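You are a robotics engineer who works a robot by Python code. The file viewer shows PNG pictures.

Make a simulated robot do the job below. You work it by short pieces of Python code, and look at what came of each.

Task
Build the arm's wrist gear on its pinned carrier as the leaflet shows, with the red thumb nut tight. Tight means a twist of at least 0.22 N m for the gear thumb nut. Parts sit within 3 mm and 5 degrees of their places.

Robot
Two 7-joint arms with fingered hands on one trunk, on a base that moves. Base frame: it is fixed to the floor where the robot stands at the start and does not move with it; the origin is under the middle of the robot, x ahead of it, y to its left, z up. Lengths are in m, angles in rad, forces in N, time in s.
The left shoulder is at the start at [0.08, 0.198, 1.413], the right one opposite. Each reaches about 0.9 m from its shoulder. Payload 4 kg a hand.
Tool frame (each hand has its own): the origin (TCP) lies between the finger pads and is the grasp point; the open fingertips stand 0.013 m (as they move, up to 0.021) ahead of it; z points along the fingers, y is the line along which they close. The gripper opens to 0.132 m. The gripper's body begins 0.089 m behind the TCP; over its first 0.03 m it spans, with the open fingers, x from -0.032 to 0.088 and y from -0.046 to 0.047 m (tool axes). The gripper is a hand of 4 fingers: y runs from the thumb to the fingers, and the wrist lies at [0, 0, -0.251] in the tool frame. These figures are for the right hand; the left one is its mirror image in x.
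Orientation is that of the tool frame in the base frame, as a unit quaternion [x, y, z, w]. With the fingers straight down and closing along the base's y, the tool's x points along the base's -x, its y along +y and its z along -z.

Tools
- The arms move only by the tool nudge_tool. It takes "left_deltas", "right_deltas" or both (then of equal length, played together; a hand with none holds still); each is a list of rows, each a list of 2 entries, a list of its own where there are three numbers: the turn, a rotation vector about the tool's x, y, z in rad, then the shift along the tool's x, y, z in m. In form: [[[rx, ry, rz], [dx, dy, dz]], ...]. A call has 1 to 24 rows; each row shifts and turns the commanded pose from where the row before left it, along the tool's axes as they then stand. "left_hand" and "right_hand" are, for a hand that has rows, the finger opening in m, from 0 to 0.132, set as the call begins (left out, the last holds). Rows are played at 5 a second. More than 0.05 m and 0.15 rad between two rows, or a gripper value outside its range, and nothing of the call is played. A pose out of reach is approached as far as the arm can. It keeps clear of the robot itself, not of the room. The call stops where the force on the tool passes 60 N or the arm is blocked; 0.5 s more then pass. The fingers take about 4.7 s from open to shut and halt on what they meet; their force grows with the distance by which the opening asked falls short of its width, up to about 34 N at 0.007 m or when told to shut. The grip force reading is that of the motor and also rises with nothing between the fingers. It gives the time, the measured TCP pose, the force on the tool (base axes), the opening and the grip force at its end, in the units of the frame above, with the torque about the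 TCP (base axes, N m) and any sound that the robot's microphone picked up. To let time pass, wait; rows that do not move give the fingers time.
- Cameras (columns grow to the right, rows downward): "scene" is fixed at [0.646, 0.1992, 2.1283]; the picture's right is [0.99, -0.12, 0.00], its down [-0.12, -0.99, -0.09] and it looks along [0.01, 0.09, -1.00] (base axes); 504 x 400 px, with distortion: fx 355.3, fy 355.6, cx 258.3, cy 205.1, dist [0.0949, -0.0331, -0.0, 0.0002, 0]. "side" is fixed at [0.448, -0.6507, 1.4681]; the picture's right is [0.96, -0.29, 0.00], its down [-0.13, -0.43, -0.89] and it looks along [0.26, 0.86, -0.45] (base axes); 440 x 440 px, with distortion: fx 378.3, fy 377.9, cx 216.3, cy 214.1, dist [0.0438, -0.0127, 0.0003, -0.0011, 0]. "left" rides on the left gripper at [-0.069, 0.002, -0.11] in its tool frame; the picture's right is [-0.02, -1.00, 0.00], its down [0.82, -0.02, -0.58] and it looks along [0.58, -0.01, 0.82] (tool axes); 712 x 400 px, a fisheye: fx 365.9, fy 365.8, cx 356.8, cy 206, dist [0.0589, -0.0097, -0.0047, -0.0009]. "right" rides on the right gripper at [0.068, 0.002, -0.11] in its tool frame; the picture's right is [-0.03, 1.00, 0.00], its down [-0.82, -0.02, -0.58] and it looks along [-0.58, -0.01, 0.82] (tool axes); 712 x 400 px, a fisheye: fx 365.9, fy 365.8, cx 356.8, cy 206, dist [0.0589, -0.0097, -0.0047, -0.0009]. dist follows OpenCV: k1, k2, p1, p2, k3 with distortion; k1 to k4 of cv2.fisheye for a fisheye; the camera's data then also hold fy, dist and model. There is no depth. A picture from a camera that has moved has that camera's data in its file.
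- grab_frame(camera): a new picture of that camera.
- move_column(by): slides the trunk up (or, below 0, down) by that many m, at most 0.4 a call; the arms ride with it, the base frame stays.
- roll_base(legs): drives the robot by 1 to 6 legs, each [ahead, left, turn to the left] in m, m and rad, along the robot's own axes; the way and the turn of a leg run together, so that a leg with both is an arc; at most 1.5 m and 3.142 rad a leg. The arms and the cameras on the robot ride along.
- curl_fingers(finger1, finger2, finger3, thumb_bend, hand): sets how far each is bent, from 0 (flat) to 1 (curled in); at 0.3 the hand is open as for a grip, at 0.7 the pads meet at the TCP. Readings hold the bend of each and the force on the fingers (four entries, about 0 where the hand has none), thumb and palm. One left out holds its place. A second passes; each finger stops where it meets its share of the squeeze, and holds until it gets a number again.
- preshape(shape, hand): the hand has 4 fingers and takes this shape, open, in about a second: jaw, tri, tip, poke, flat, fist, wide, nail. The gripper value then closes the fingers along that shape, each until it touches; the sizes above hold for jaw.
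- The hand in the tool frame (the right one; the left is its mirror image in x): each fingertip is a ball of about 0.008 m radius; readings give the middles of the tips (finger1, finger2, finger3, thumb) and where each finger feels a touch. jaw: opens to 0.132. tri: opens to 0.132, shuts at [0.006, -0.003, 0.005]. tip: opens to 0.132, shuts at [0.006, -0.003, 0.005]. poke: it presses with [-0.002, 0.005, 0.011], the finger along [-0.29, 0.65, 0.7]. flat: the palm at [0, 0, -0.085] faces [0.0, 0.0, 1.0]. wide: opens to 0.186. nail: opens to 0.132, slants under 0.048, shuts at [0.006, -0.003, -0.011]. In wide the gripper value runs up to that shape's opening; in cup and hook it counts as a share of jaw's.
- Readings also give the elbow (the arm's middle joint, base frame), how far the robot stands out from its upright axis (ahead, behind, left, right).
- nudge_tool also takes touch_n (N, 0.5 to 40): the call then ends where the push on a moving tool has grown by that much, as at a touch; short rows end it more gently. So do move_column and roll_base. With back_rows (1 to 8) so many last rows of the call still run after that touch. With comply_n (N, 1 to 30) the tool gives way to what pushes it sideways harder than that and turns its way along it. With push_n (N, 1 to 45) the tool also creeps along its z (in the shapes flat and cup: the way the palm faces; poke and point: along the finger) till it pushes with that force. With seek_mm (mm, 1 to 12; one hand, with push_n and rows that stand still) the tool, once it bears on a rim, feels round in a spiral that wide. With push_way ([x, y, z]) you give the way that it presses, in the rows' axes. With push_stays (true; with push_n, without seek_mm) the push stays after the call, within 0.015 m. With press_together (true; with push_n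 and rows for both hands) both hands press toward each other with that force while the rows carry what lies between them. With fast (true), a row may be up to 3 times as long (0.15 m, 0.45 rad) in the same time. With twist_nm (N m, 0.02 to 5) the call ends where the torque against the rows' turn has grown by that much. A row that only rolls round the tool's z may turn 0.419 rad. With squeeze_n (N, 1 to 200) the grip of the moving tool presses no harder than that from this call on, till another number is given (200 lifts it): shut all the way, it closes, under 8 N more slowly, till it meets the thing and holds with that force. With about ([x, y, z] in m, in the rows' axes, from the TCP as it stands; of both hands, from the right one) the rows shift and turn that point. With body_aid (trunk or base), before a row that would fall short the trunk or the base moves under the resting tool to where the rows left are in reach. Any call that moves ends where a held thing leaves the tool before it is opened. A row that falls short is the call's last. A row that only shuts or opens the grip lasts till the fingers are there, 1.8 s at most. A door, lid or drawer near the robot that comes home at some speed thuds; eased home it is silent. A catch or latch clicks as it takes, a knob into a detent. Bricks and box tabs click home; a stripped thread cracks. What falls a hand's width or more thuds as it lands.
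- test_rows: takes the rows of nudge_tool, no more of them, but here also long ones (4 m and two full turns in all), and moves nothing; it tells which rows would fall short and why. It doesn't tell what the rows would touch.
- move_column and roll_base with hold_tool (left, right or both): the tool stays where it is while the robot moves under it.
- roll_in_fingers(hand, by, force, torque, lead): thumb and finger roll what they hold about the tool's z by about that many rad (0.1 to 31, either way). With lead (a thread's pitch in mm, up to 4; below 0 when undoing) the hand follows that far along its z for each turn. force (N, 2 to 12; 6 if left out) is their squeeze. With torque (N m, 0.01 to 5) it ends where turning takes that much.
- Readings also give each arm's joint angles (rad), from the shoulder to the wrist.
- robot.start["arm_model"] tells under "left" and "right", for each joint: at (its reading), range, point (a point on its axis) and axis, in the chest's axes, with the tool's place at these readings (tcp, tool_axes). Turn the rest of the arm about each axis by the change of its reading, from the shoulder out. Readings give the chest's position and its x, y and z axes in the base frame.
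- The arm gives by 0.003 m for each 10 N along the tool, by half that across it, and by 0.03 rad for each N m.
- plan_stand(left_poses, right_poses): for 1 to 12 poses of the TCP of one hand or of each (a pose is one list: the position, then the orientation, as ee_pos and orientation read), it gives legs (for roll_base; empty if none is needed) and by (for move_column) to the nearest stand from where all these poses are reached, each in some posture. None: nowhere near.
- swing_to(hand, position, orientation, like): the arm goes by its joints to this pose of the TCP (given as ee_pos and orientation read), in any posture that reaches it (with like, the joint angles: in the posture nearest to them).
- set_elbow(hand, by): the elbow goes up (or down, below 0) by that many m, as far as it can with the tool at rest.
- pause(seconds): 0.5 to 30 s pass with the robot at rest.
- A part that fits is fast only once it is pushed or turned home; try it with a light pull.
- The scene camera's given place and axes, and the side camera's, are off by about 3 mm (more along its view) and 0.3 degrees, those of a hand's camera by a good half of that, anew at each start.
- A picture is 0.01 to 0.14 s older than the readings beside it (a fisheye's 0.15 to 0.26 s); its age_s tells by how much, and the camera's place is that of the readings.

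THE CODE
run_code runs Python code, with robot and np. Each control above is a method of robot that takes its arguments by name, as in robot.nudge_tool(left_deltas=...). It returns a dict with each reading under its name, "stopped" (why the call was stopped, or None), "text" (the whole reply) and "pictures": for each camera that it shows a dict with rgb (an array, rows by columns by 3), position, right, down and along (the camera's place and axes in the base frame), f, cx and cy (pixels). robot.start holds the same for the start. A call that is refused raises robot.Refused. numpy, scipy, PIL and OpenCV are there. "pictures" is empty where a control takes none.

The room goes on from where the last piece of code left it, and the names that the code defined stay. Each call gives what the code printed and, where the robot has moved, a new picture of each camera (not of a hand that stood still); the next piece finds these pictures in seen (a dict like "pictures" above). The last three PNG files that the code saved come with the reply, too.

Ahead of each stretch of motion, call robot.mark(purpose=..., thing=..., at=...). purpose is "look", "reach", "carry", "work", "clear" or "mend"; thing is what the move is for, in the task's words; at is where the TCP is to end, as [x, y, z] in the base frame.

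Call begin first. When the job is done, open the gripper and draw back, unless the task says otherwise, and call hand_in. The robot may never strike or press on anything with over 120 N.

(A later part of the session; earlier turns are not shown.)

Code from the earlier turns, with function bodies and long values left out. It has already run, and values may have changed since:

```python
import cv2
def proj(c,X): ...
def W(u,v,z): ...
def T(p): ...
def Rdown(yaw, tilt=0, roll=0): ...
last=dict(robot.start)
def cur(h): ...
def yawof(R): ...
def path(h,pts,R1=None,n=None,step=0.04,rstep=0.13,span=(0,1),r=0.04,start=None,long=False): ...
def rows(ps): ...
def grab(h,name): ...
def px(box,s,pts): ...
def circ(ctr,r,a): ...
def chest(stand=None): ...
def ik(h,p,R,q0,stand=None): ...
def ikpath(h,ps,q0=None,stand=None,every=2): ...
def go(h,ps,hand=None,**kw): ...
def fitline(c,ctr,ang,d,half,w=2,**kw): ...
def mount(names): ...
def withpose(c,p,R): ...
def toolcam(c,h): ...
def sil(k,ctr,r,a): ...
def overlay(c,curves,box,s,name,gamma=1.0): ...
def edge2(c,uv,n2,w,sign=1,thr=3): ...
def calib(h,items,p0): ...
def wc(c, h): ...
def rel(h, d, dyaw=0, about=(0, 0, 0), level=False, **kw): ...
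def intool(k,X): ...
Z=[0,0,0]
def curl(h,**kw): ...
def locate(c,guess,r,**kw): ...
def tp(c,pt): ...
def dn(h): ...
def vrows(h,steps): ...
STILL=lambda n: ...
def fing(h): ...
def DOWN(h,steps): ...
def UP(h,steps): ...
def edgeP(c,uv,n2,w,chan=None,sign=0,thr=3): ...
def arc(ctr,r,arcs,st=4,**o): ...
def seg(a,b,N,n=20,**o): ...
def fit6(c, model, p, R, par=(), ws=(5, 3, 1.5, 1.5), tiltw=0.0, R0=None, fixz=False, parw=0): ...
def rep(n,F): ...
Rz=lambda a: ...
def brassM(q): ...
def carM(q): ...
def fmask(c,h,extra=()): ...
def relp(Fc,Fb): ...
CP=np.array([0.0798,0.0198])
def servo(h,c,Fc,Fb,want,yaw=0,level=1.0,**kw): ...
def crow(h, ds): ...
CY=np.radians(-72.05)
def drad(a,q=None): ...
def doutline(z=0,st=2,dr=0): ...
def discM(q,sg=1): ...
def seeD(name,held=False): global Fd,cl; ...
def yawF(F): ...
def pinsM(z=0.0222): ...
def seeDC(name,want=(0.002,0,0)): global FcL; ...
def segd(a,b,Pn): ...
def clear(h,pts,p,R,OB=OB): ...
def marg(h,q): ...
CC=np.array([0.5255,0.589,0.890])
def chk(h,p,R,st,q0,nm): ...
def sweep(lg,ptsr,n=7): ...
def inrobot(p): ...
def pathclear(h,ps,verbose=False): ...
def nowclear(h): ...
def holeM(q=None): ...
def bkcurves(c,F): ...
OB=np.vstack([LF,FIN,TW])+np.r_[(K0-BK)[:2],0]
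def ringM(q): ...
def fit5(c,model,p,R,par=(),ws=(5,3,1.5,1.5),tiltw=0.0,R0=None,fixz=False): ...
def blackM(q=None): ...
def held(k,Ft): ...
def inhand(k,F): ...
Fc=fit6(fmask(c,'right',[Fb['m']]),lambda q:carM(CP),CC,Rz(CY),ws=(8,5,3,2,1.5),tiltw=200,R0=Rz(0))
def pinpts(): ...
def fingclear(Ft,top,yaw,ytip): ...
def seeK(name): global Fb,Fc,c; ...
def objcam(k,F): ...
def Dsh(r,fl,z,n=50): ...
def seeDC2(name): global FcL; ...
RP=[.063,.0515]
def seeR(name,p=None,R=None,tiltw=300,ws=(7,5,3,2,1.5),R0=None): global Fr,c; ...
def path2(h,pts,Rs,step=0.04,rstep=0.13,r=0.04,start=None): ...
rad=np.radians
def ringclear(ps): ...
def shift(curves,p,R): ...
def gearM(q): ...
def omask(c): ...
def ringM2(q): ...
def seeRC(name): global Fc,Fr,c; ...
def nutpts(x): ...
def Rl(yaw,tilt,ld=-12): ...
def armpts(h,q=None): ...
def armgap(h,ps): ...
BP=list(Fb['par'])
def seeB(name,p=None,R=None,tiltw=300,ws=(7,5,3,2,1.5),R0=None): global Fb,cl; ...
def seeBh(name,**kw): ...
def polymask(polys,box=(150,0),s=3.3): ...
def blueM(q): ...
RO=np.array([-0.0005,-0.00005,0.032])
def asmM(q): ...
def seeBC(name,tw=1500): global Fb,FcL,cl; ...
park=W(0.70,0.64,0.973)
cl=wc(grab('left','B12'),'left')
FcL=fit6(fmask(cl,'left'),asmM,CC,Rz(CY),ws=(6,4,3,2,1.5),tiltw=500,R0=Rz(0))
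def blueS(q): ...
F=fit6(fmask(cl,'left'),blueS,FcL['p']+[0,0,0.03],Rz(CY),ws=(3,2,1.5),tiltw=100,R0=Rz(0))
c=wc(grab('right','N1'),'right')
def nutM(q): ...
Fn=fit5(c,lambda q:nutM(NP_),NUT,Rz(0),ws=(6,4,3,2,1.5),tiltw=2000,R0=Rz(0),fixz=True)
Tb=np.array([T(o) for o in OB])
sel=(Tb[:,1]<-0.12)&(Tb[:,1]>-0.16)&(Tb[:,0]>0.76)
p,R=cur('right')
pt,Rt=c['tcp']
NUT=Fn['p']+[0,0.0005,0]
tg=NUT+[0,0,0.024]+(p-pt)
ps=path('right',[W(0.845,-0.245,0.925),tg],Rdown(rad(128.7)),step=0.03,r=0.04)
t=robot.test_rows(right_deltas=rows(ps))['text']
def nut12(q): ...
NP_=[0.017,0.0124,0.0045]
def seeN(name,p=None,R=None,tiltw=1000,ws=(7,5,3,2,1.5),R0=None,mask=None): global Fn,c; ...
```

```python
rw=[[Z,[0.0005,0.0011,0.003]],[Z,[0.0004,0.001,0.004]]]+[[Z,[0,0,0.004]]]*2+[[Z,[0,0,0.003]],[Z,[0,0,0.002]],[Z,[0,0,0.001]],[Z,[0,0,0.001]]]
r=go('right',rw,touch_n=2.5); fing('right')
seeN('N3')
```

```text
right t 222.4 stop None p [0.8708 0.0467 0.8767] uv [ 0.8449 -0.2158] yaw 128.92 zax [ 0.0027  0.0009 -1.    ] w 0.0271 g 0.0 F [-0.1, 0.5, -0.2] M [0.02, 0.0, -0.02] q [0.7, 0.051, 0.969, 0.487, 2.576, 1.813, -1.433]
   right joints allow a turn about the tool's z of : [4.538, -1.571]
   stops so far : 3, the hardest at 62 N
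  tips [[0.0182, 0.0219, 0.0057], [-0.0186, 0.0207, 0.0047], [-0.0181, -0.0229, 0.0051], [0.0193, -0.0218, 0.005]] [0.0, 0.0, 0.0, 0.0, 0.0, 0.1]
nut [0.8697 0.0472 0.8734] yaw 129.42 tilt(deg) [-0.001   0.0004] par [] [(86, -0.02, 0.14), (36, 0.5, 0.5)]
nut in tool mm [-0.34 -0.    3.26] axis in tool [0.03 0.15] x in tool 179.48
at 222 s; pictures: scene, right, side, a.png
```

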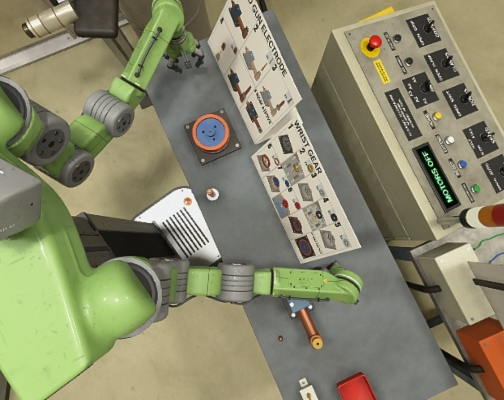

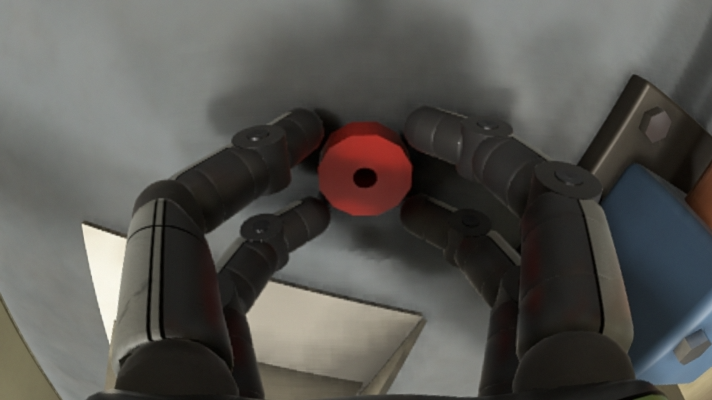

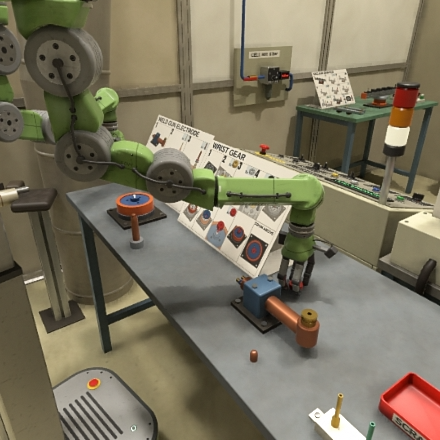

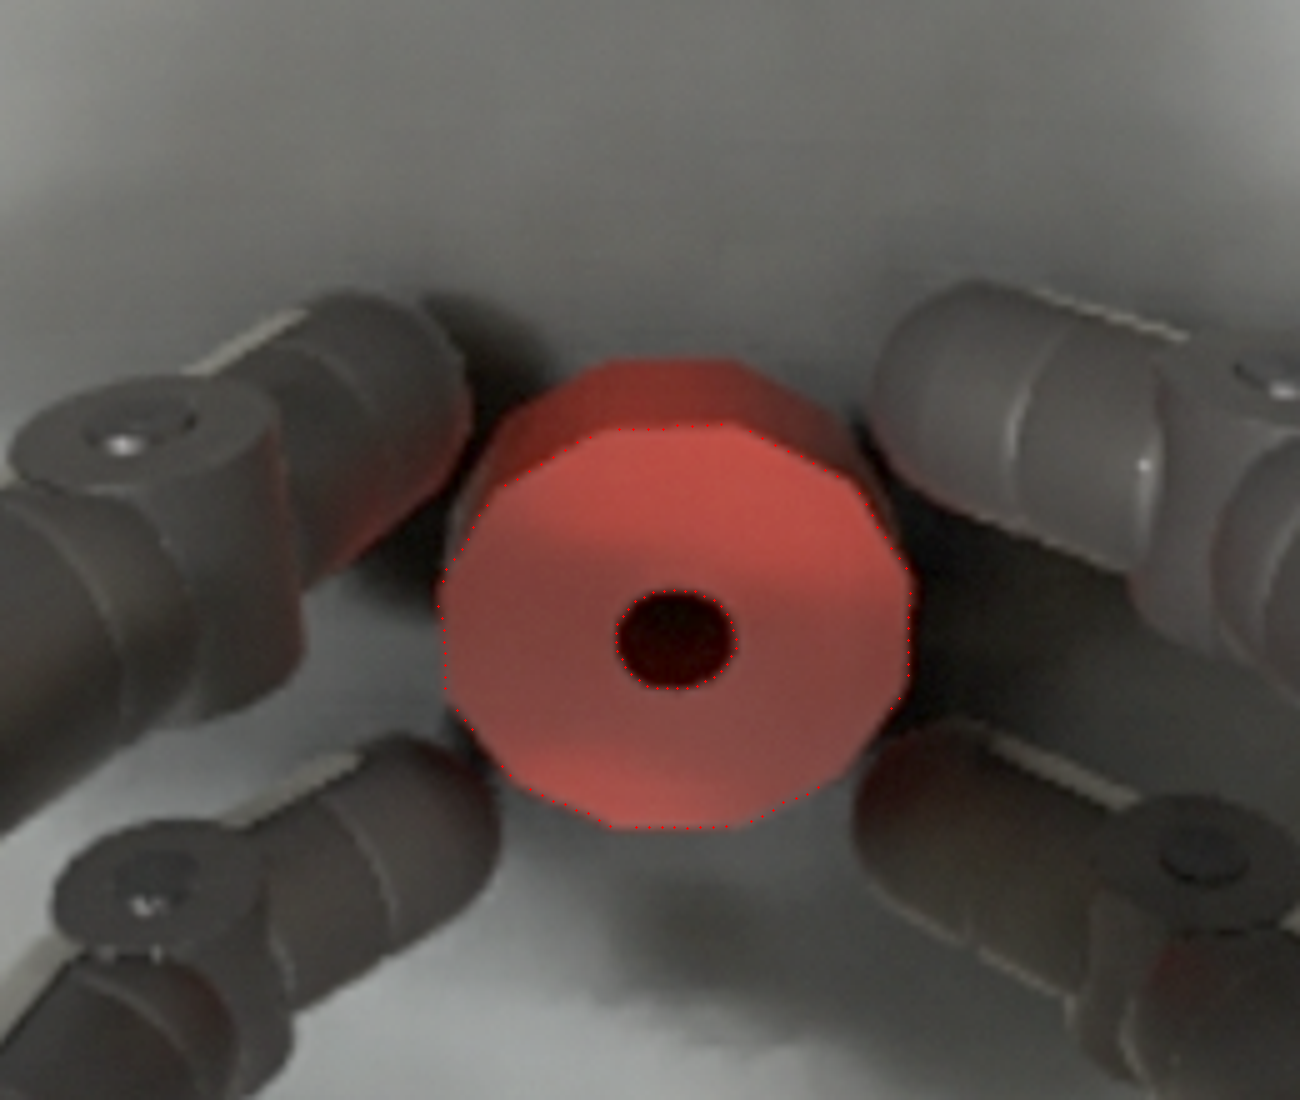

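```python
r=go('right',[[Z,[0,0,0.001]]]*2+STILL(5),hand=0.005,squeeze_n=10); fing('right')
seeN('N4',tiltw=200,R0=Rz(0))
```

```text
right t 224.1 stop None p [0.8698 0.047  0.8745] uv [ 0.8441 -0.2153] yaw 128.92 zax [ 0.0027  0.0009 -1.    ] w 0.0118 g 9.5 F [0.6, -0.1, 0.6] M [0.0, 0.02, 0.01] q [0.7, 0.054, 0.96, 0.485, 2.58, 1.806, -1.429]
   left_mean force : [-0.12, 0.04, 0.06]
   right_mean force : [0.15, -0.26, 0.21]
   right_touch : [[0.015, 0.0074, 0.0039], [-0.0137, 0.0075, 0.0046], [-0.0146, -0.0076, 0.0034], [0.015, -0.0077, 0.0051]]
   right joints allow a turn about the tool's z of : [4.538, -1.571]
   stops so far : 3, the hardest at 62 N
  tips [[0.0182, 0.0126, 0.0043], [-0.0182, 0.0104, 0.0045], [-0.0185, -0.0114, 0.0041], [0.0185, -0.012, 0.0045]] [7.0, 7.1, 7.4, 0.0, 7.3, 0.0]
nut [0.8676 0.051  0.8695] yaw 140.78 tilt(deg) [0.0012 0.0006] par [] [(6, -1.54, 1.54), (36, 0.07, 0.12)]
nut in tool mm [-4.45 -0.48  4.08] axis in tool [-0.    0.16] x in tool 168.11
at 224 s; pictures: scene, right, side, a.png
```

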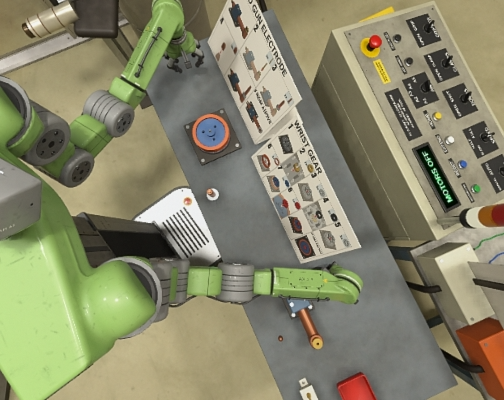

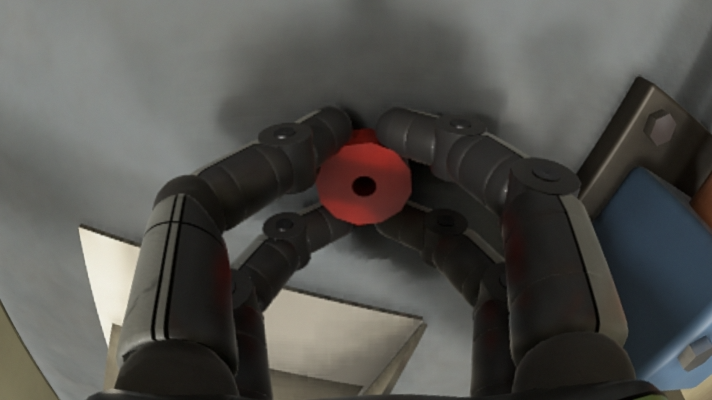

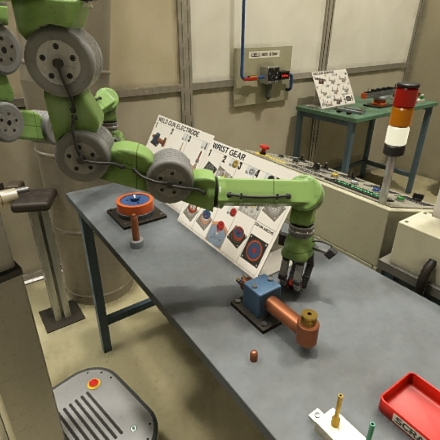

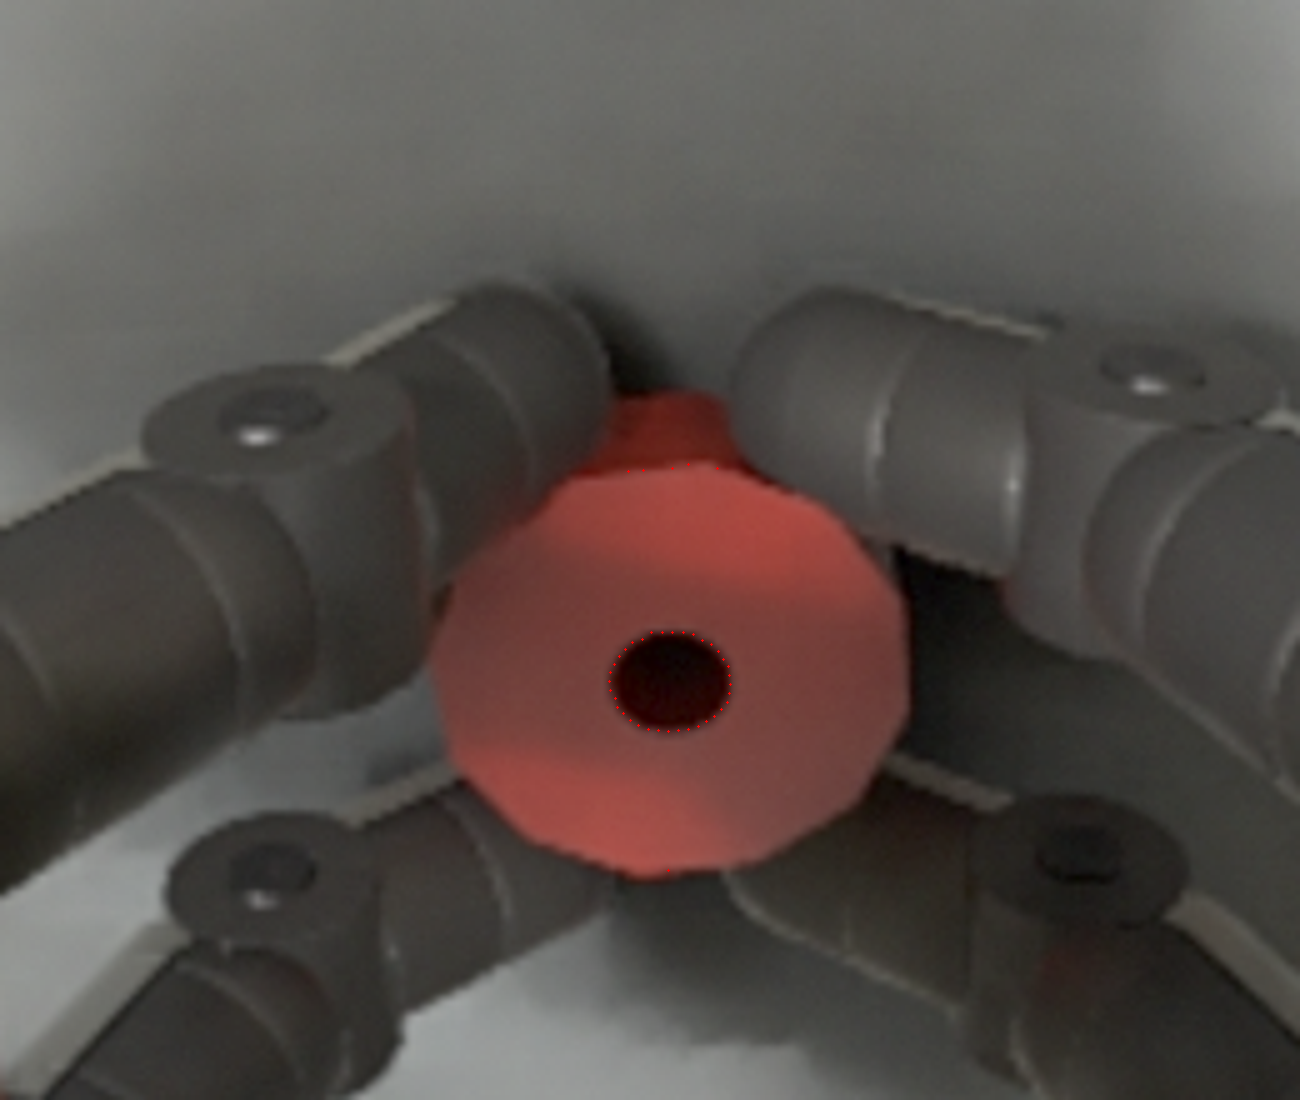

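```python
M0_=np.zeros((400,712),np.uint8); NP_=[0.017,0.0124,0.00432]
pt,Rt=cur('right')
seeN('N5',pt+Rt.apply([-0.002,-0.0005,0.001]),Rz(rad(135)),tiltw=200,R0=Rz(0),mask=M0_)
p,R=cur('right')
def dist_rot(y0,y1,fr): return y0+(y1-y0)*fr
pts=[W(0.835,-0.235,0.93),W(0.80,-0.25,0.985),W(0.745,-0.2,0.995),W(0.737,-0.08,0.995),W(0.737,0.18,0.995),np.r_[CC[:2],0.975]]
L=np.r_[0,np.cumsum(np.linalg.norm(np.diff([p]+pts,axis=0),axis=1))]; print(L)
yy=np.r_[129,129+(285-129)*(L[2:]-L[1])/(L[-1]-L[1])]; print(yy)
Rs=[Rl(y,t) for y,t in zip(yy,[0,-2,-8,-16,-16,0])]
ps=path2('right',pts,Rs,step=0.046,rstep=0.148); print(len(ps)-1); pathclear('right',ps); armgap('right',ps)
q=np.array(last['right_joint angles'])
for a,b in ps[1:]:
    q,e,P=ik('right',a,b,q); print(T(a).round(3),round(np.degrees(yawof(b))),q.round(2),clear('right',P,a,b))
```

```text
nut [0.8691 0.0491 0.8735] yaw 135.62 tilt(deg) [-0.0291  0.0036] par [] [(94, -0.01, 0.15), (36, 0.04, 0.13)]
nut in tool mm [-2.02 -0.46  0.09] axis in tool [0.02 0.14] x in tool 173.27
[0.     0.0596 0.1265 0.2015 0.3218 0.5818 0.8152]
[129.     142.8105 158.2941 183.1229 236.7995 285.    ]
24
q [-0.79 -0.01  1.16  0.6   2.37  2.19 -2.86] err 0.0 {'up': 0.273, 'fore': 0.065, 'wr': 0.038, 'hand': 0.032, 'cam': 0.041, 'fing': 0.039}
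arm gap (axes) 0.18 min q2 -0.61
[ 0.842 -0.219  0.886] 129 [ 0.7   0.04  1.    0.49  2.56  1.85 -1.45] {'up': 0.265, 'fore': 0.056, 'wr': 0.031, 'hand': 0.027, 'cam': 0.121, 'fing': 0.072}
[ 0.838 -0.228  0.909] 129 [ 0.72  0.02  1.07  0.48  2.52  1.92 -1.51] {'up': 0.272, 'fore': 0.073, 'wr': 0.046, 'hand': 0.036, 'cam': 0.128, 'fing': 0.067}
[ 0.826 -0.238  0.942] 132 [ 0.76 -0.02  1.2   0.47  2.47  2.02 -1.65] {'up': 0.284, 'fore': 0.099, 'wr': 0.07, 'hand': 0.054, 'cam': 0.139, 'fing': 0.05}
[ 0.807 -0.244  0.971] 140 [ 0.79 -0.09  1.35  0.43  2.41  2.12 -1.87] {'up': 0.3, 'fore': 0.127, 'wr': 0.095, 'hand': 0.074, 'cam': 0.146, 'fing': 0.036}
[ 0.779 -0.23   0.989] 147 [ 0.8  -0.22  1.52  0.41  2.35  2.22 -2.07] {'up': 0.321, 'fore': 0.144, 'wr': 0.11, 'hand': 0.085, 'cam': 0.137, 'fing': 0.032}
[ 0.755 -0.203  0.993] 155 [ 0.77 -0.35  1.66  0.39  2.31  2.28 -2.22] {'up': 0.339, 'fore': 0.146, 'wr': 0.112, 'hand': 0.086, 'cam': 0.115, 'fing': 0.03}
[ 0.743 -0.169  0.995] 163 [ 0.71 -0.44  1.66  0.51  2.22  2.42 -2.39] {'up': 0.343, 'fore': 0.139, 'wr': 0.106, 'hand': 0.08, 'cam': 0.085, 'fing': 0.034}
[ 0.741 -0.133  0.995] 170 [ 0.64 -0.49  1.66  0.57  2.17  2.52 -2.52] {'up': 0.345, 'fore': 0.127, 'wr': 0.097, 'hand': 0.074, 'cam': 0.055, 'fing': 0.041}
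[ 0.738 -0.097  0.995] 178 [ 0.56 -0.52  1.66  0.6   2.11  2.62 -2.64] {'up': 0.345, 'fore': 0.119, 'wr': 0.092, 'hand': 0.072, 'cam': 0.039, 'fing': 0.049}
[ 0.737 -0.061  0.995] -174 [ 0.47 -0.54  1.66  0.62  2.09  2.68 -2.73] {'up': 0.346, 'fore': 0.114, 'wr': 0.087, 'hand': 0.071, 'cam': 0.034, 'fing': 0.057}
[ 0.737 -0.024  0.995] -166 [ 0.38 -0.59  1.66  0.67  2.11  2.68 -2.77] {'up': 0.35, 'fore': 0.114, 'wr': 0.088, 'hand': 0.071, 'cam': 0.033, 'fing': 0.064}
[0.737 0.012 0.995] -158 [ 0.28 -0.61  1.65  0.71  2.15  2.67 -2.79] {'up': 0.352, 'fore': 0.114, 'wr': 0.087, 'hand': 0.07, 'cam': 0.033, 'fing': 0.059}
[0.737 0.048 0.995] -150 [ 0.19 -0.61  1.64  0.73  2.19  2.66 -2.8 ] {'up': 0.351, 'fore': 0.114, 'wr': 0.087, 'hand': 0.07, 'cam': 0.035, 'fing': 0.052}
[0.737 0.085 0.995] -143 [ 0.09 -0.58  1.61  0.74  2.23  2.64 -2.82] {'up': 0.347, 'fore': 0.114, 'wr': 0.087, 'hand': 0.07, 'cam': 0.038, 'fing': 0.045}
[0.737 0.121 0.995] -135 [-0.01 -0.54  1.58  0.74  2.27  2.61 -2.83] {'up': 0.342, 'fore': 0.114, 'wr': 0.087, 'hand': 0.07, 'cam': 0.042, 'fing': 0.039}
[0.736 0.157 0.995] -128 [-0.1  -0.48  1.54  0.73  2.31  2.59 -2.84] {'up': 0.335, 'fore': 0.114, 'wr': 0.087, 'hand': 0.07, 'cam': 0.047, 'fing': 0.034}
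[0.732 0.194 0.993] -120 [-0.19 -0.43  1.49  0.73  2.34  2.55 -2.85] {'up': 0.329, 'fore': 0.118, 'wr': 0.091, 'hand': 0.074, 'cam': 0.057, 'fing': 0.032}
[0.724 0.229 0.991] -113 [-0.31 -0.4   1.45  0.74  2.36  2.49 -2.84] {'up': 0.328, 'fore': 0.13, 'wr': 0.103, 'hand': 0.082, 'cam': 0.073, 'fing': 0.035}
[0.715 0.264 0.988] -105 [-0.42 -0.35  1.41  0.74  2.36  2.44 -2.83] {'up': 0.326, 'fore': 0.144, 'wr': 0.115, 'hand': 0.092, 'cam': 0.099, 'fing': 0.04}
[0.706 0.299 0.984] -98 [-0.52 -0.28  1.36  0.72  2.37  2.38 -2.83] {'up': 0.325, 'fore': 0.16, 'wr': 0.129, 'hand': 0.104, 'cam': 0.134, 'fing': 0.048}
[0.696 0.334 0.981] -90 [-0.62 -0.2   1.31  0.69  2.37  2.32 -2.84] {'up': 0.324, 'fore': 0.183, 'wr': 0.15, 'hand': 0.123, 'cam': 0.173, 'fing': 0.067}
[0.687 0.369 0.978] -83 [-0.71 -0.11  1.24  0.65  2.37  2.26 -2.85] {'up': 0.324, 'fore': 0.21, 'wr': 0.175, 'hand': 0.147, 'cam': 0.213, 'fing': 0.091}
[0.681 0.393 0.976] -78 [-0.77 -0.04  1.19  0.61  2.37  2.21 -2.86] {'up': 0.326, 'fore': 0.231, 'wr': 0.195, 'hand': 0.166, 'cam': 0.241, 'fing': 0.115}
[0.678 0.405 0.975] -75 [-0.79 -0.01  1.16  0.6   2.37  2.19 -2.86] {'up': 0.326, 'fore': 0.24, 'wr': 0.205, 'hand': 0.176, 'cam': 0.254, 'fing': 0.127}
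at 224 s; pictures: a.png
```

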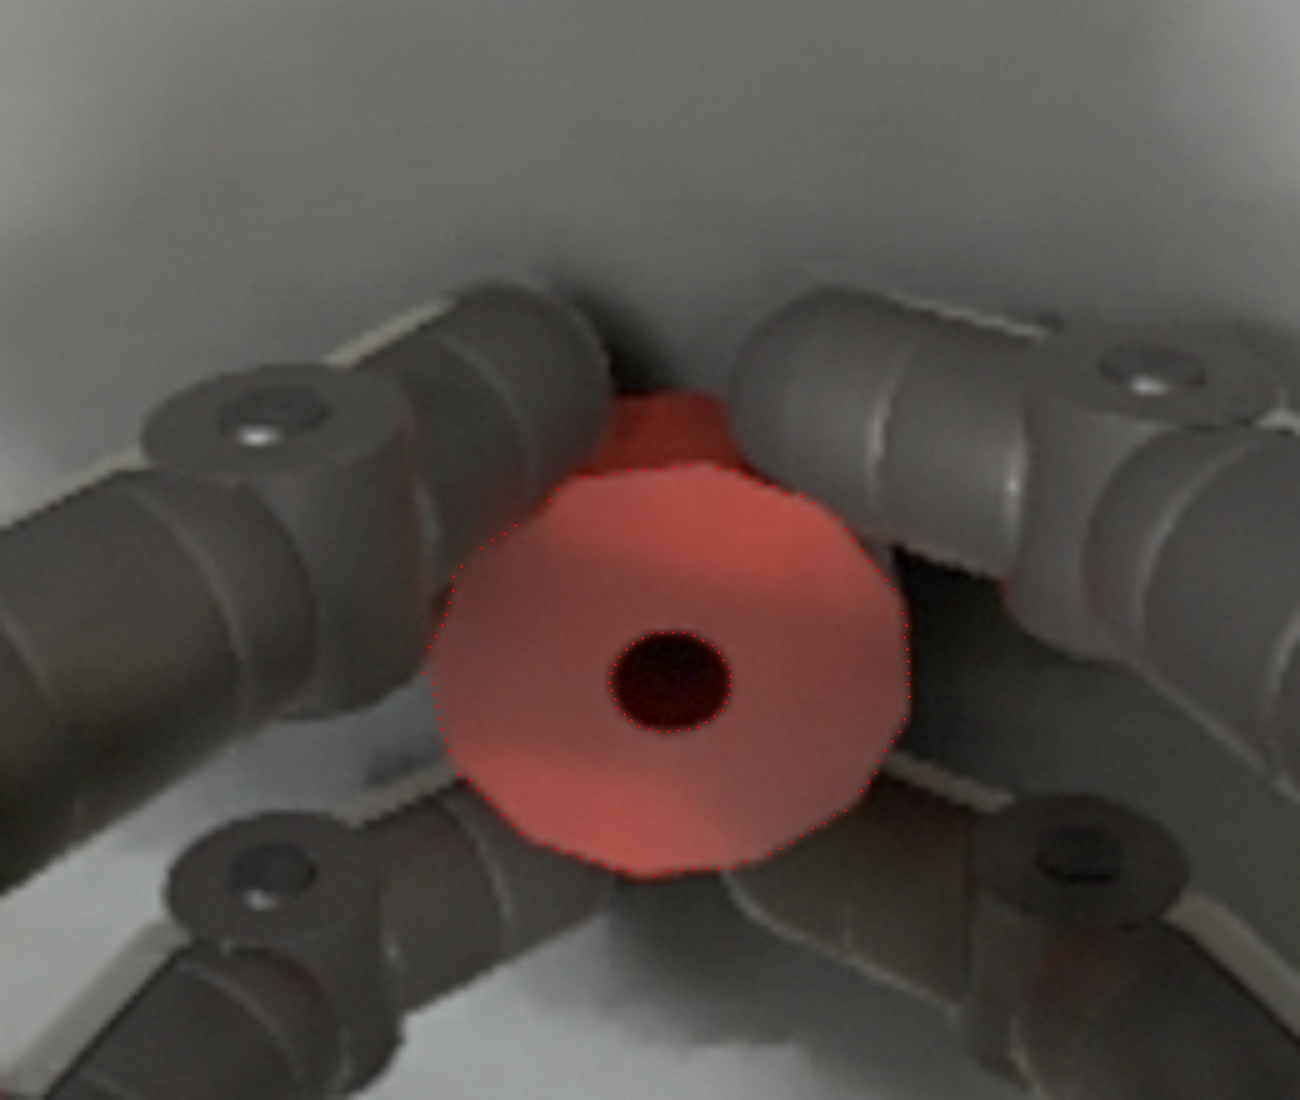

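```python
pts=[W(0.837,-0.232,0.93),W(0.80,-0.25,0.985),W(0.742,-0.2,0.995),W(0.735,-0.08,0.993),W(0.735,0.18,0.993),np.r_[CC[:2],0.974]]
Rs=[Rl(y,t) for y,t in zip([129,142,157,181,234,282],[0,-2,-8,-16,-15,0])]
ps=path2('right',pts,Rs,step=0.046,rstep=0.148); print(len(ps)-1); pathclear('right',ps)
t=robot.test_rows(right_deltas=rows(ps))['text']; print(t); assert t.startswith('every') and len(ps)<=25
robot.mark(purpose='carry',thing='red thumb nut',at=[float(CC[0]),float(CC[1]),0.956])
r=go('right',ps); fing('right')
def seeNh(name,**kw):
    pt,Rt=cur('right'); seeN(name,pt+Rt.apply(Fn['tp']),Rt*Fn['tR'],tiltw=60,mask=M0_,ws=(4,3,2,1.5),**kw)
seeNh('N6')
```

```text
23
q [-0.79 -0.01  1.17  0.59  2.37  2.18 -2.81] err 0.0 {'up': 0.273, 'fore': 0.064, 'wr': 0.038, 'hand': 0.031, 'cam': 0.042, 'fing': 0.039}
every row is in reach
right fingertips at the last pose, as now bent (base frame): [[0.535, 0.609, 0.97], [0.542, 0.573, 0.97], [0.519, 0.569, 0.97], [0.512, 0.605, 0.97]]
right t 229.2 stop None p [0.5261 0.59   0.9725] uv [0.6785 0.4057] yaw -78.39 zax [-0.0053 -0.0034 -1.    ] w 0.0116 g 9.7 F [-0.1, -0.6, 0.1] M [0.01, 0.0, -0.01] q [-0.791, -0.014, 1.187, 0.578, 2.379, 2.183, -2.805]
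   right_touch : [[0.0157, 0.0068, 0.004], [-0.0149, 0.0067, 0.0041], [-0.0151, -0.0083, 0.0039], [0.0156, -0.0084, 0.0043]]
   right joints allow a turn about the tool's z of : [6.109, -0.175]
   stops so far : 3, the hardest at 62 N
  tips [[0.0181, 0.0107, 0.0039], [-0.0182, 0.0104, 0.0045], [-0.0185, -0.0114, 0.0041], [0.0189, -0.0113, 0.0051]] [8.0, 8.6, 8.6, 0.1, 8.5, 0.1]
nut [0.5262 0.5884 0.9737] yaw -73.02 tilt(deg) [ 0.0501 -0.3154] par [] [(66, 0.06, 0.22), (36, -0.03, 0.14)]
nut in tool mm [-1.88 -0.52 -0.2 ] axis in tool [0.45 0.32] x in tool 174.6
at 229 s; pictures: scene, right, side, a.png
```

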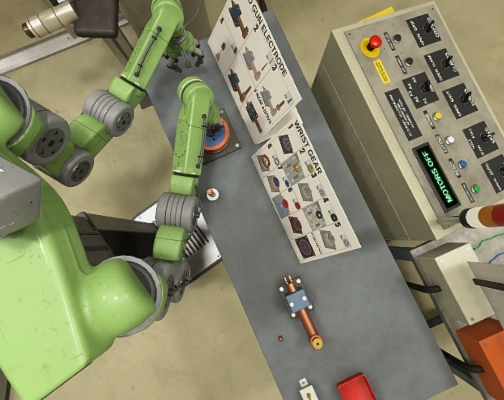

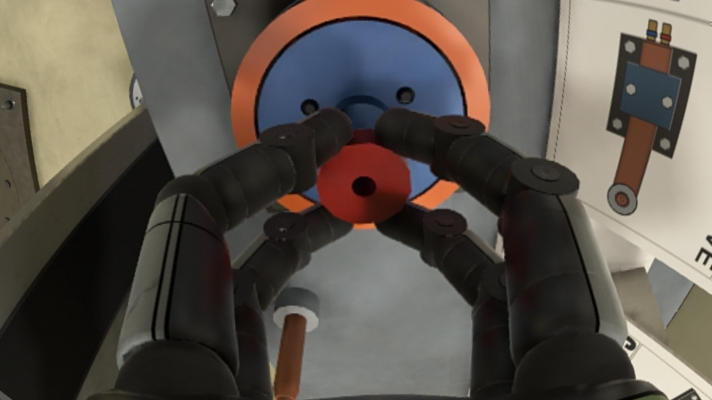

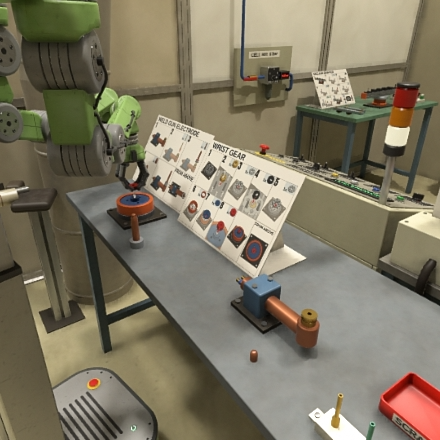

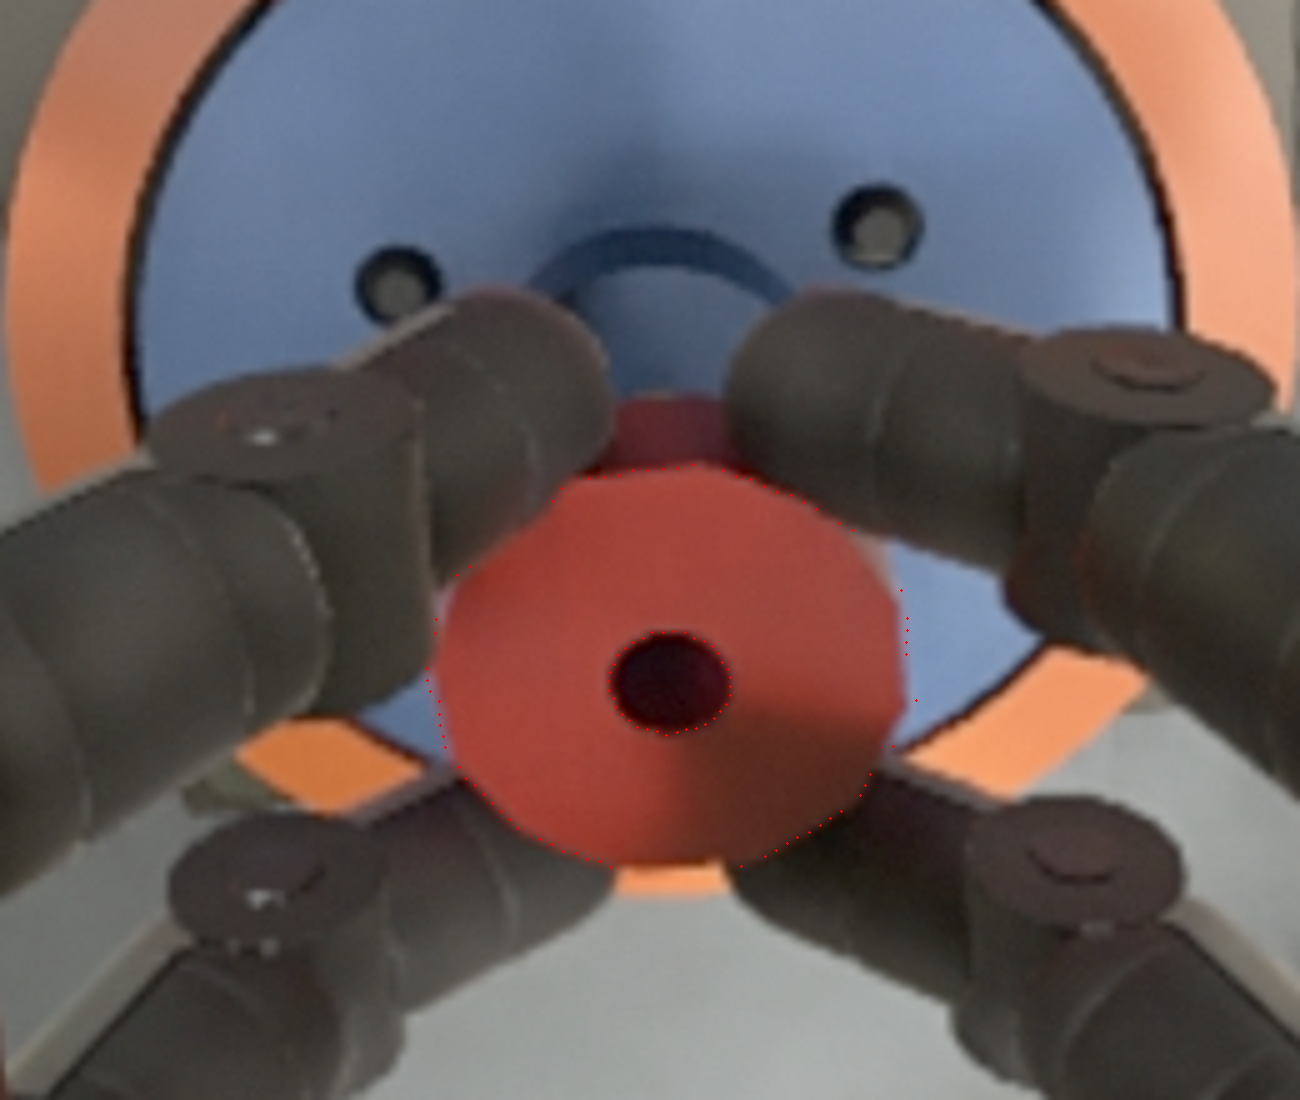

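```python
MN=polymask([[(0,530),(145,450),(150,400),(270,360),(330,360),(470,280),(540,285),(615,380),(725,380),(790,290),(860,280),(1030,335),(1140,320),(1280,380),(1300,420),(1300,1100),(950,1100),(945,1010),(735,905),(715,860),(625,860),(610,910),(410,1025),(400,1100),(0,1100),(0,900),(80,850),(250,720),(360,720),(0,530)],[(0,530),(360,720),(250,720),(0,900)]],box=(230,50),s=5)
cv2.fillPoly(MN,[np.array([(232,153),(150,185),(115,215),(105,400),(640,400),(625,250),(580,165),(488,130),(488,270),(232,270)],np.int32)],1)
def topM(q): return [arc(RO,RP[0],((0,360),),2,chan=[1,0,0],sign=-1),arc(RO,RP[1],((0,360),),2,chan=[1,0,0],sign=1)]+shift(blueS(0)[:3],np.array([0,0,0.030]),Rz(0))+carM(CP)[1:]
NTP=np.array([-0.002,-0.0005,0.0])
def seeNC(name,fitnut=True,tw=400):
    global c,Fc
    if fitnut: seeNh(name)
    else: c=wc(grab('right',name),'right')
    Fc=fit6(dict(c,mask=MN),topM,CC,Rz(CY),ws=(8,6,4,3,2,1.5),tiltw=tw,R0=Rz(0)); rep('car',Fc)
    overlay(c,[Fc['e'],Fn['e']],(150,0,570,320),3.3,'a.png',0.7)
    pt,Rt=c['tcp']; print('fixed nut point:',(Fc['R'].inv().apply(pt+Rt.apply(NTP)-Fc['p'])*1e3).round(2))
    return relp(Fc,Fn)
seeNC('N7')
print(robot.test_rows(right_deltas=[[Z,[0,0,0.018]]]+[[[0,0,0.4],Z]]*15)['text'])
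```

```text
nut [0.5262 0.5886 0.974 ] yaw -72.59 tilt(deg) [-0.0954 -0.6606] par [] [(69, 0.03, 0.22), (36, -0.06, 0.14)]
nut in tool mm [-1.71 -0.51 -0.48] axis in tool [0.76 0.53] x in tool 174.17
car [0.5252 0.5895 0.891 ] yaw -72.13 tilt(deg) [-0.0238  0.006 ] par [] [(71, 0.04, 0.16), (88, -0.08, 0.15), 0, (34, -0.02, 0.3), (21, 0.15, 0.19), 0, 0, (18, -0.05, 0.22), (17, 0.14, 0.42)]
fixed nut point: [ 1.45  0.69 82.56]
rel mm [ 1.1616  0.7092 83.0318] yaw,pitch,roll [-0.4556  0.6125  0.2727]
every row is in reach
right fingertips at the last pose, as now bent (base frame): [[0.529, 0.61, 0.952], [0.545, 0.578, 0.952], [0.525, 0.567, 0.952], [0.508, 0.6, 0.951]]
at 229 s; pictures: scene, side, a.png
```

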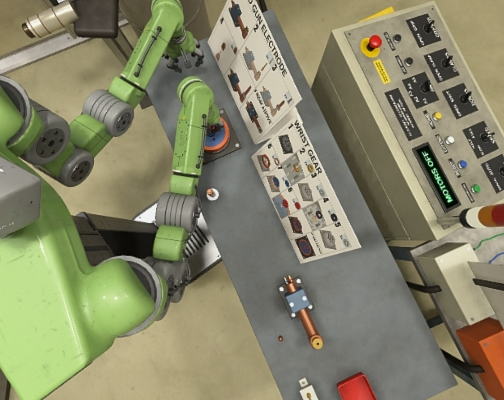

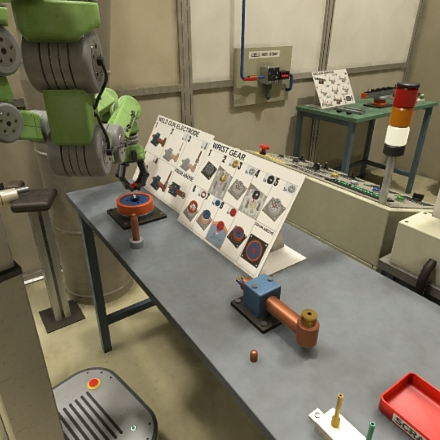

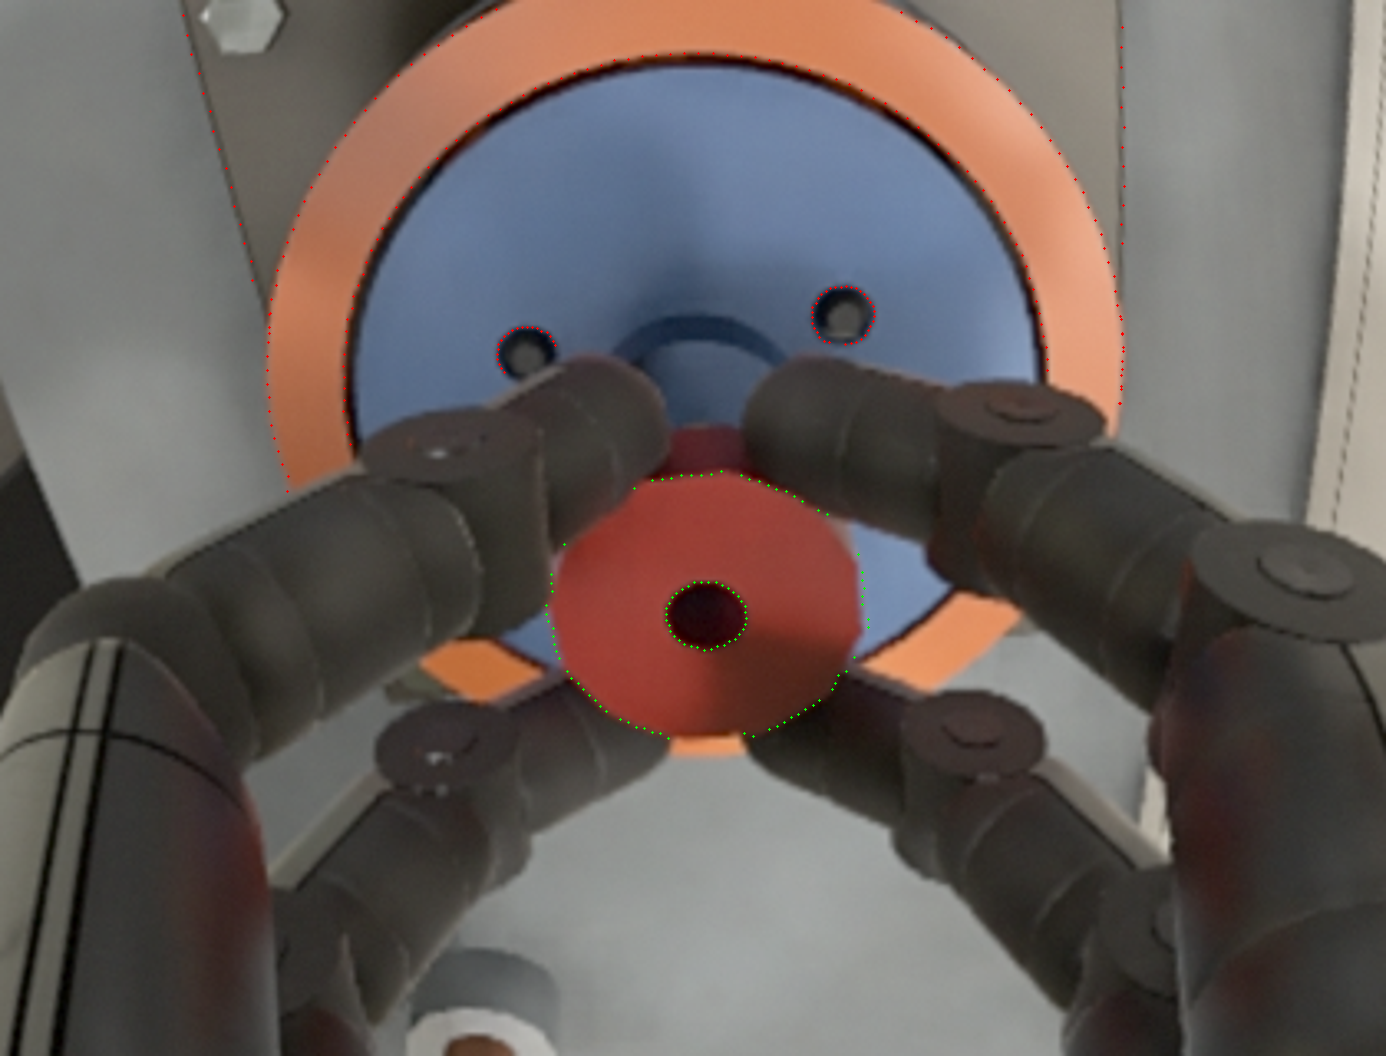

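```python
p,R=cur('right')
rv=R.inv().apply(Rz(CY).apply(rad(np.array([-0.15,-0.3,0]))))
rw=crow('right',[(-0.5,-0.3,-4),(-0.5,-0.3,-5),(0,0,-3)]); rw[0][0]=list(map(float,rv))
r=go('right',rw); fing('right')
seeNC('N8')
```

```text
right t 231.0 stop None p [0.5255 0.5896 0.9616] uv [0.6778 0.4055] yaw -78.39 zax [-0.0041 -0.0018 -1.    ] w 0.0117 g 9.8 F [-0.9, -0.5, -0.6] M [-0.03, 0.0, 0.0] q [-0.791, -0.016, 1.155, 0.588, 2.4, 2.149, -2.784]
   right_touch : [[0.0152, 0.0071, 0.0038], [-0.0146, 0.0074, 0.0036], [-0.0152, -0.0081, 0.0046], [0.0149, -0.0083, 0.0034]]
   right joints allow a turn about the tool's z of : [6.109, -0.175]
   stops so far : 3, the hardest at 62 N
  tips [[0.0181, 0.0107, 0.0039], [-0.0182, 0.0104, 0.0045], [-0.0185, -0.0114, 0.0041], [0.0189, -0.0113, 0.0051]] [8.2, 8.7, 8.9, 0.0, 8.7, 0.1]
nut [0.526  0.5879 0.9631] yaw -72.16 tilt(deg) [-0.2382 -0.7492] par [] [(86, 0.04, 0.2), (36, -0.09, 0.13)]
nut in tool mm [-1.7 -0.5 -0.5] axis in tool [0.76 0.59] x in tool 173.76
car [0.5249 0.5883 0.8912] yaw -72.05 tilt(deg) [ 0.0573 -0.0713] par [] [(84, 0.1, 0.16), (90, -0.06, 0.16), 0, (20, 0.42, 0.44), (13, 0.33, 0.33), 0, 0, (15, -0.16, 0.31), (16, -0.14, 0.17)]
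fixed nut point: [ 0.88  0.87 71.4 ]
rel mm [ 0.575   0.9064 71.9053] yaw,pitch,roll [-0.1194  0.5538  0.49  ]
at 231 s; pictures: scene, right, side, a.png
```

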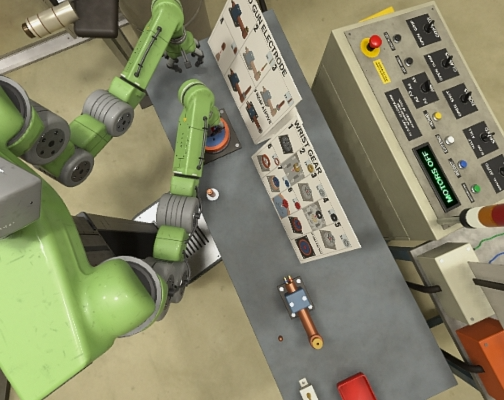

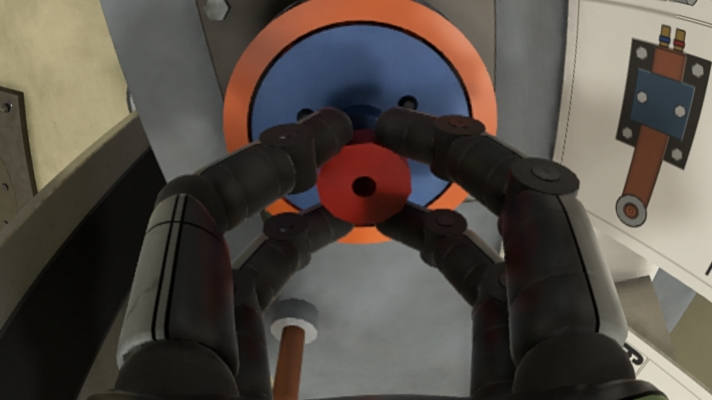

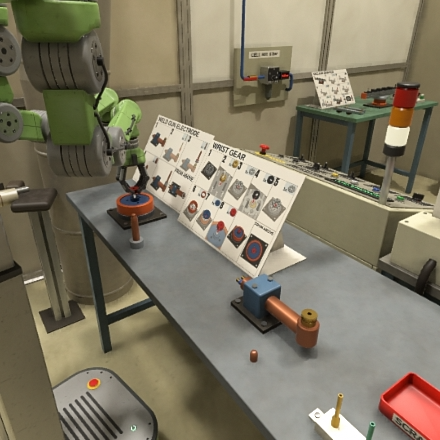

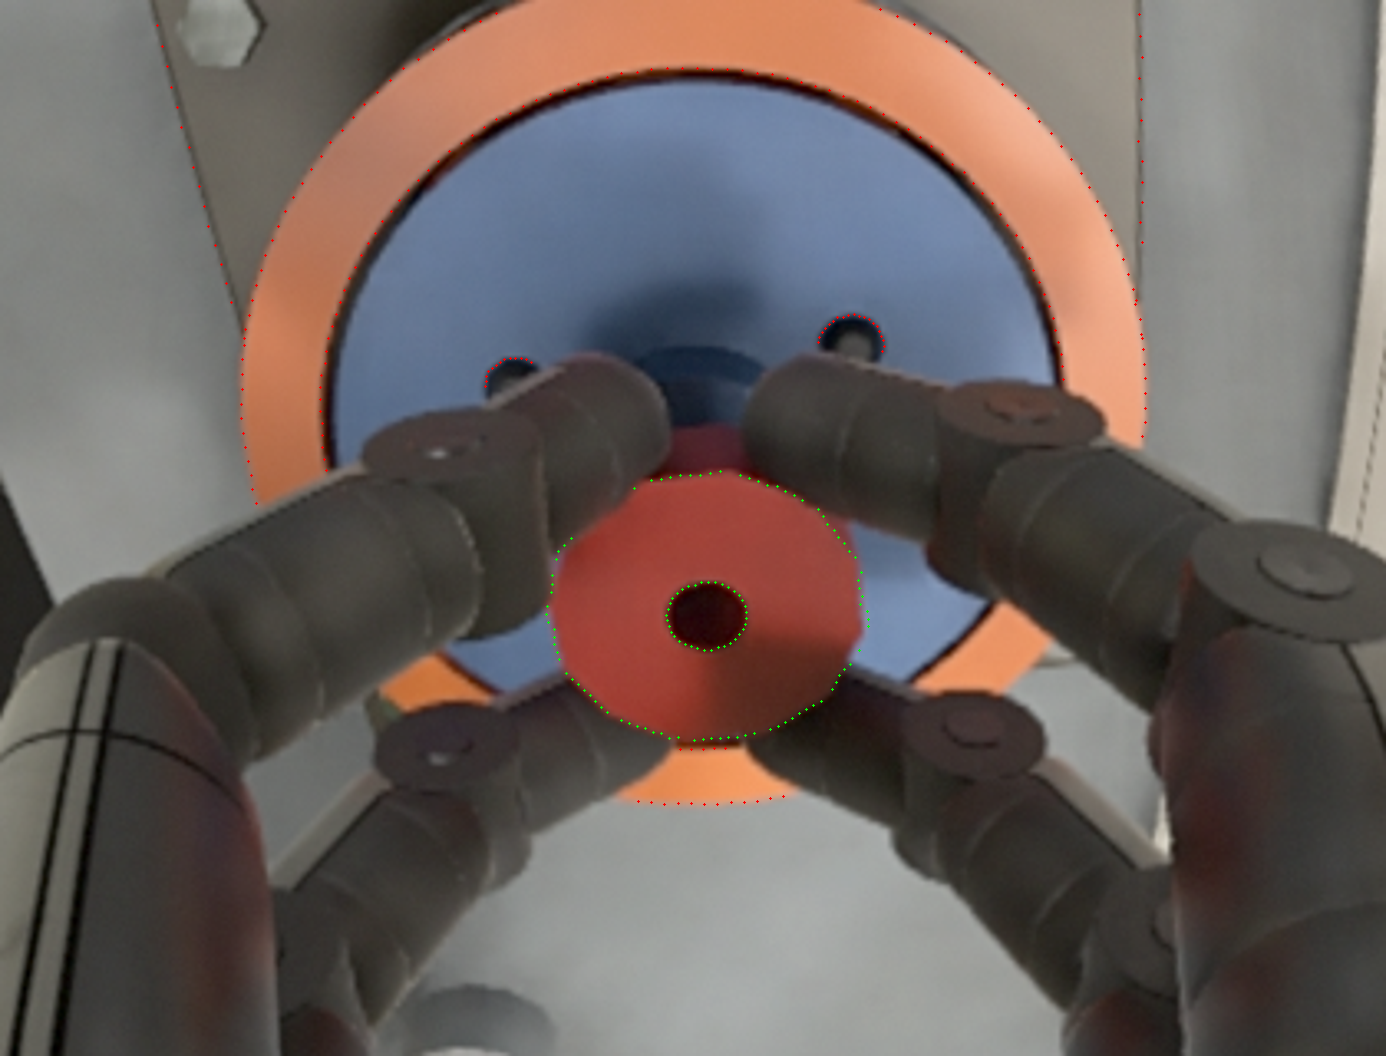

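```python
rw=crow('right',[(-0.4,-0.7,-1.0)]+[(0,0,-0.8)]*13)
r=go('right',rw,touch_n=3); fing('right')
seeNC('N9')
```

```text
right t 234.6 stop stopped in row 14 (right hand): the force on the tool changed by as much as was asked; the commanded pose now lies on the row's line, as far along as the tool got p [0.5252 0.5882 0.9506] uv [0.6771 0.4042] yaw -78.39 zax [-0.0053 -0.0034 -1.    ] w 0.0108 g 10.5 F [-0.5, -2.3, -0.8] M [0.0, 0.03, 0.01] q [-0.791, -0.01, 1.124, 0.595, 2.419, 2.115, -2.765]
   right_touch : [[0.0154, 0.0071, 0.0041], [-0.0152, 0.0065, 0.0047], [-0.0154, -0.008, 0.0037], [0.0145, -0.0085, 0.0043]]
   right joints allow a turn about the tool's z of : [6.109, -0.349]
   stops so far : 3, the hardest at 62 N
   stopped in row 14 (right hand) : the force on the tool changed by as much as was asked; the commanded pose now lies on the row's line, as far along as the tool got
  tips [[0.0181, 0.0107, 0.0039], [-0.0182, 0.0104, 0.0045], [-0.0185, -0.0114, 0.0041], [0.0189, -0.0113, 0.0051]] [8.6, 9.1, 10.1, 0.1, 8.9, 0.1]
nut [0.5252 0.5865 0.951 ] yaw -71.99 tilt(deg) [ 0.0331 -0.7008] par [] [(79, 0.01, 0.18), (36, -0.04, 0.17)]
nut in tool mm [-2.01 -0.63 -0.1 ] axis in tool [0.83 0.45] x in tool 173.63
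car [0.5245 0.5885 0.8908] yaw -71.93 tilt(deg) [ 0.0728 -0.0554] par [] [(89, 0.03, 0.18), (92, -0.03, 0.12), 0, (13, 0.59, 0.59), (4, 0.68, 0.68), 0, 0, (14, 0.18, 0.33), (15, -0.23, 0.33)]
fixed nut point: [ 2.08  0.12 60.1 ]
rel mm [ 2.0751 -0.015  60.1955] yaw,pitch,roll [-0.0681  0.6012  0.238 ]
at 235 s; pictures: scene, right, side, a.png
```

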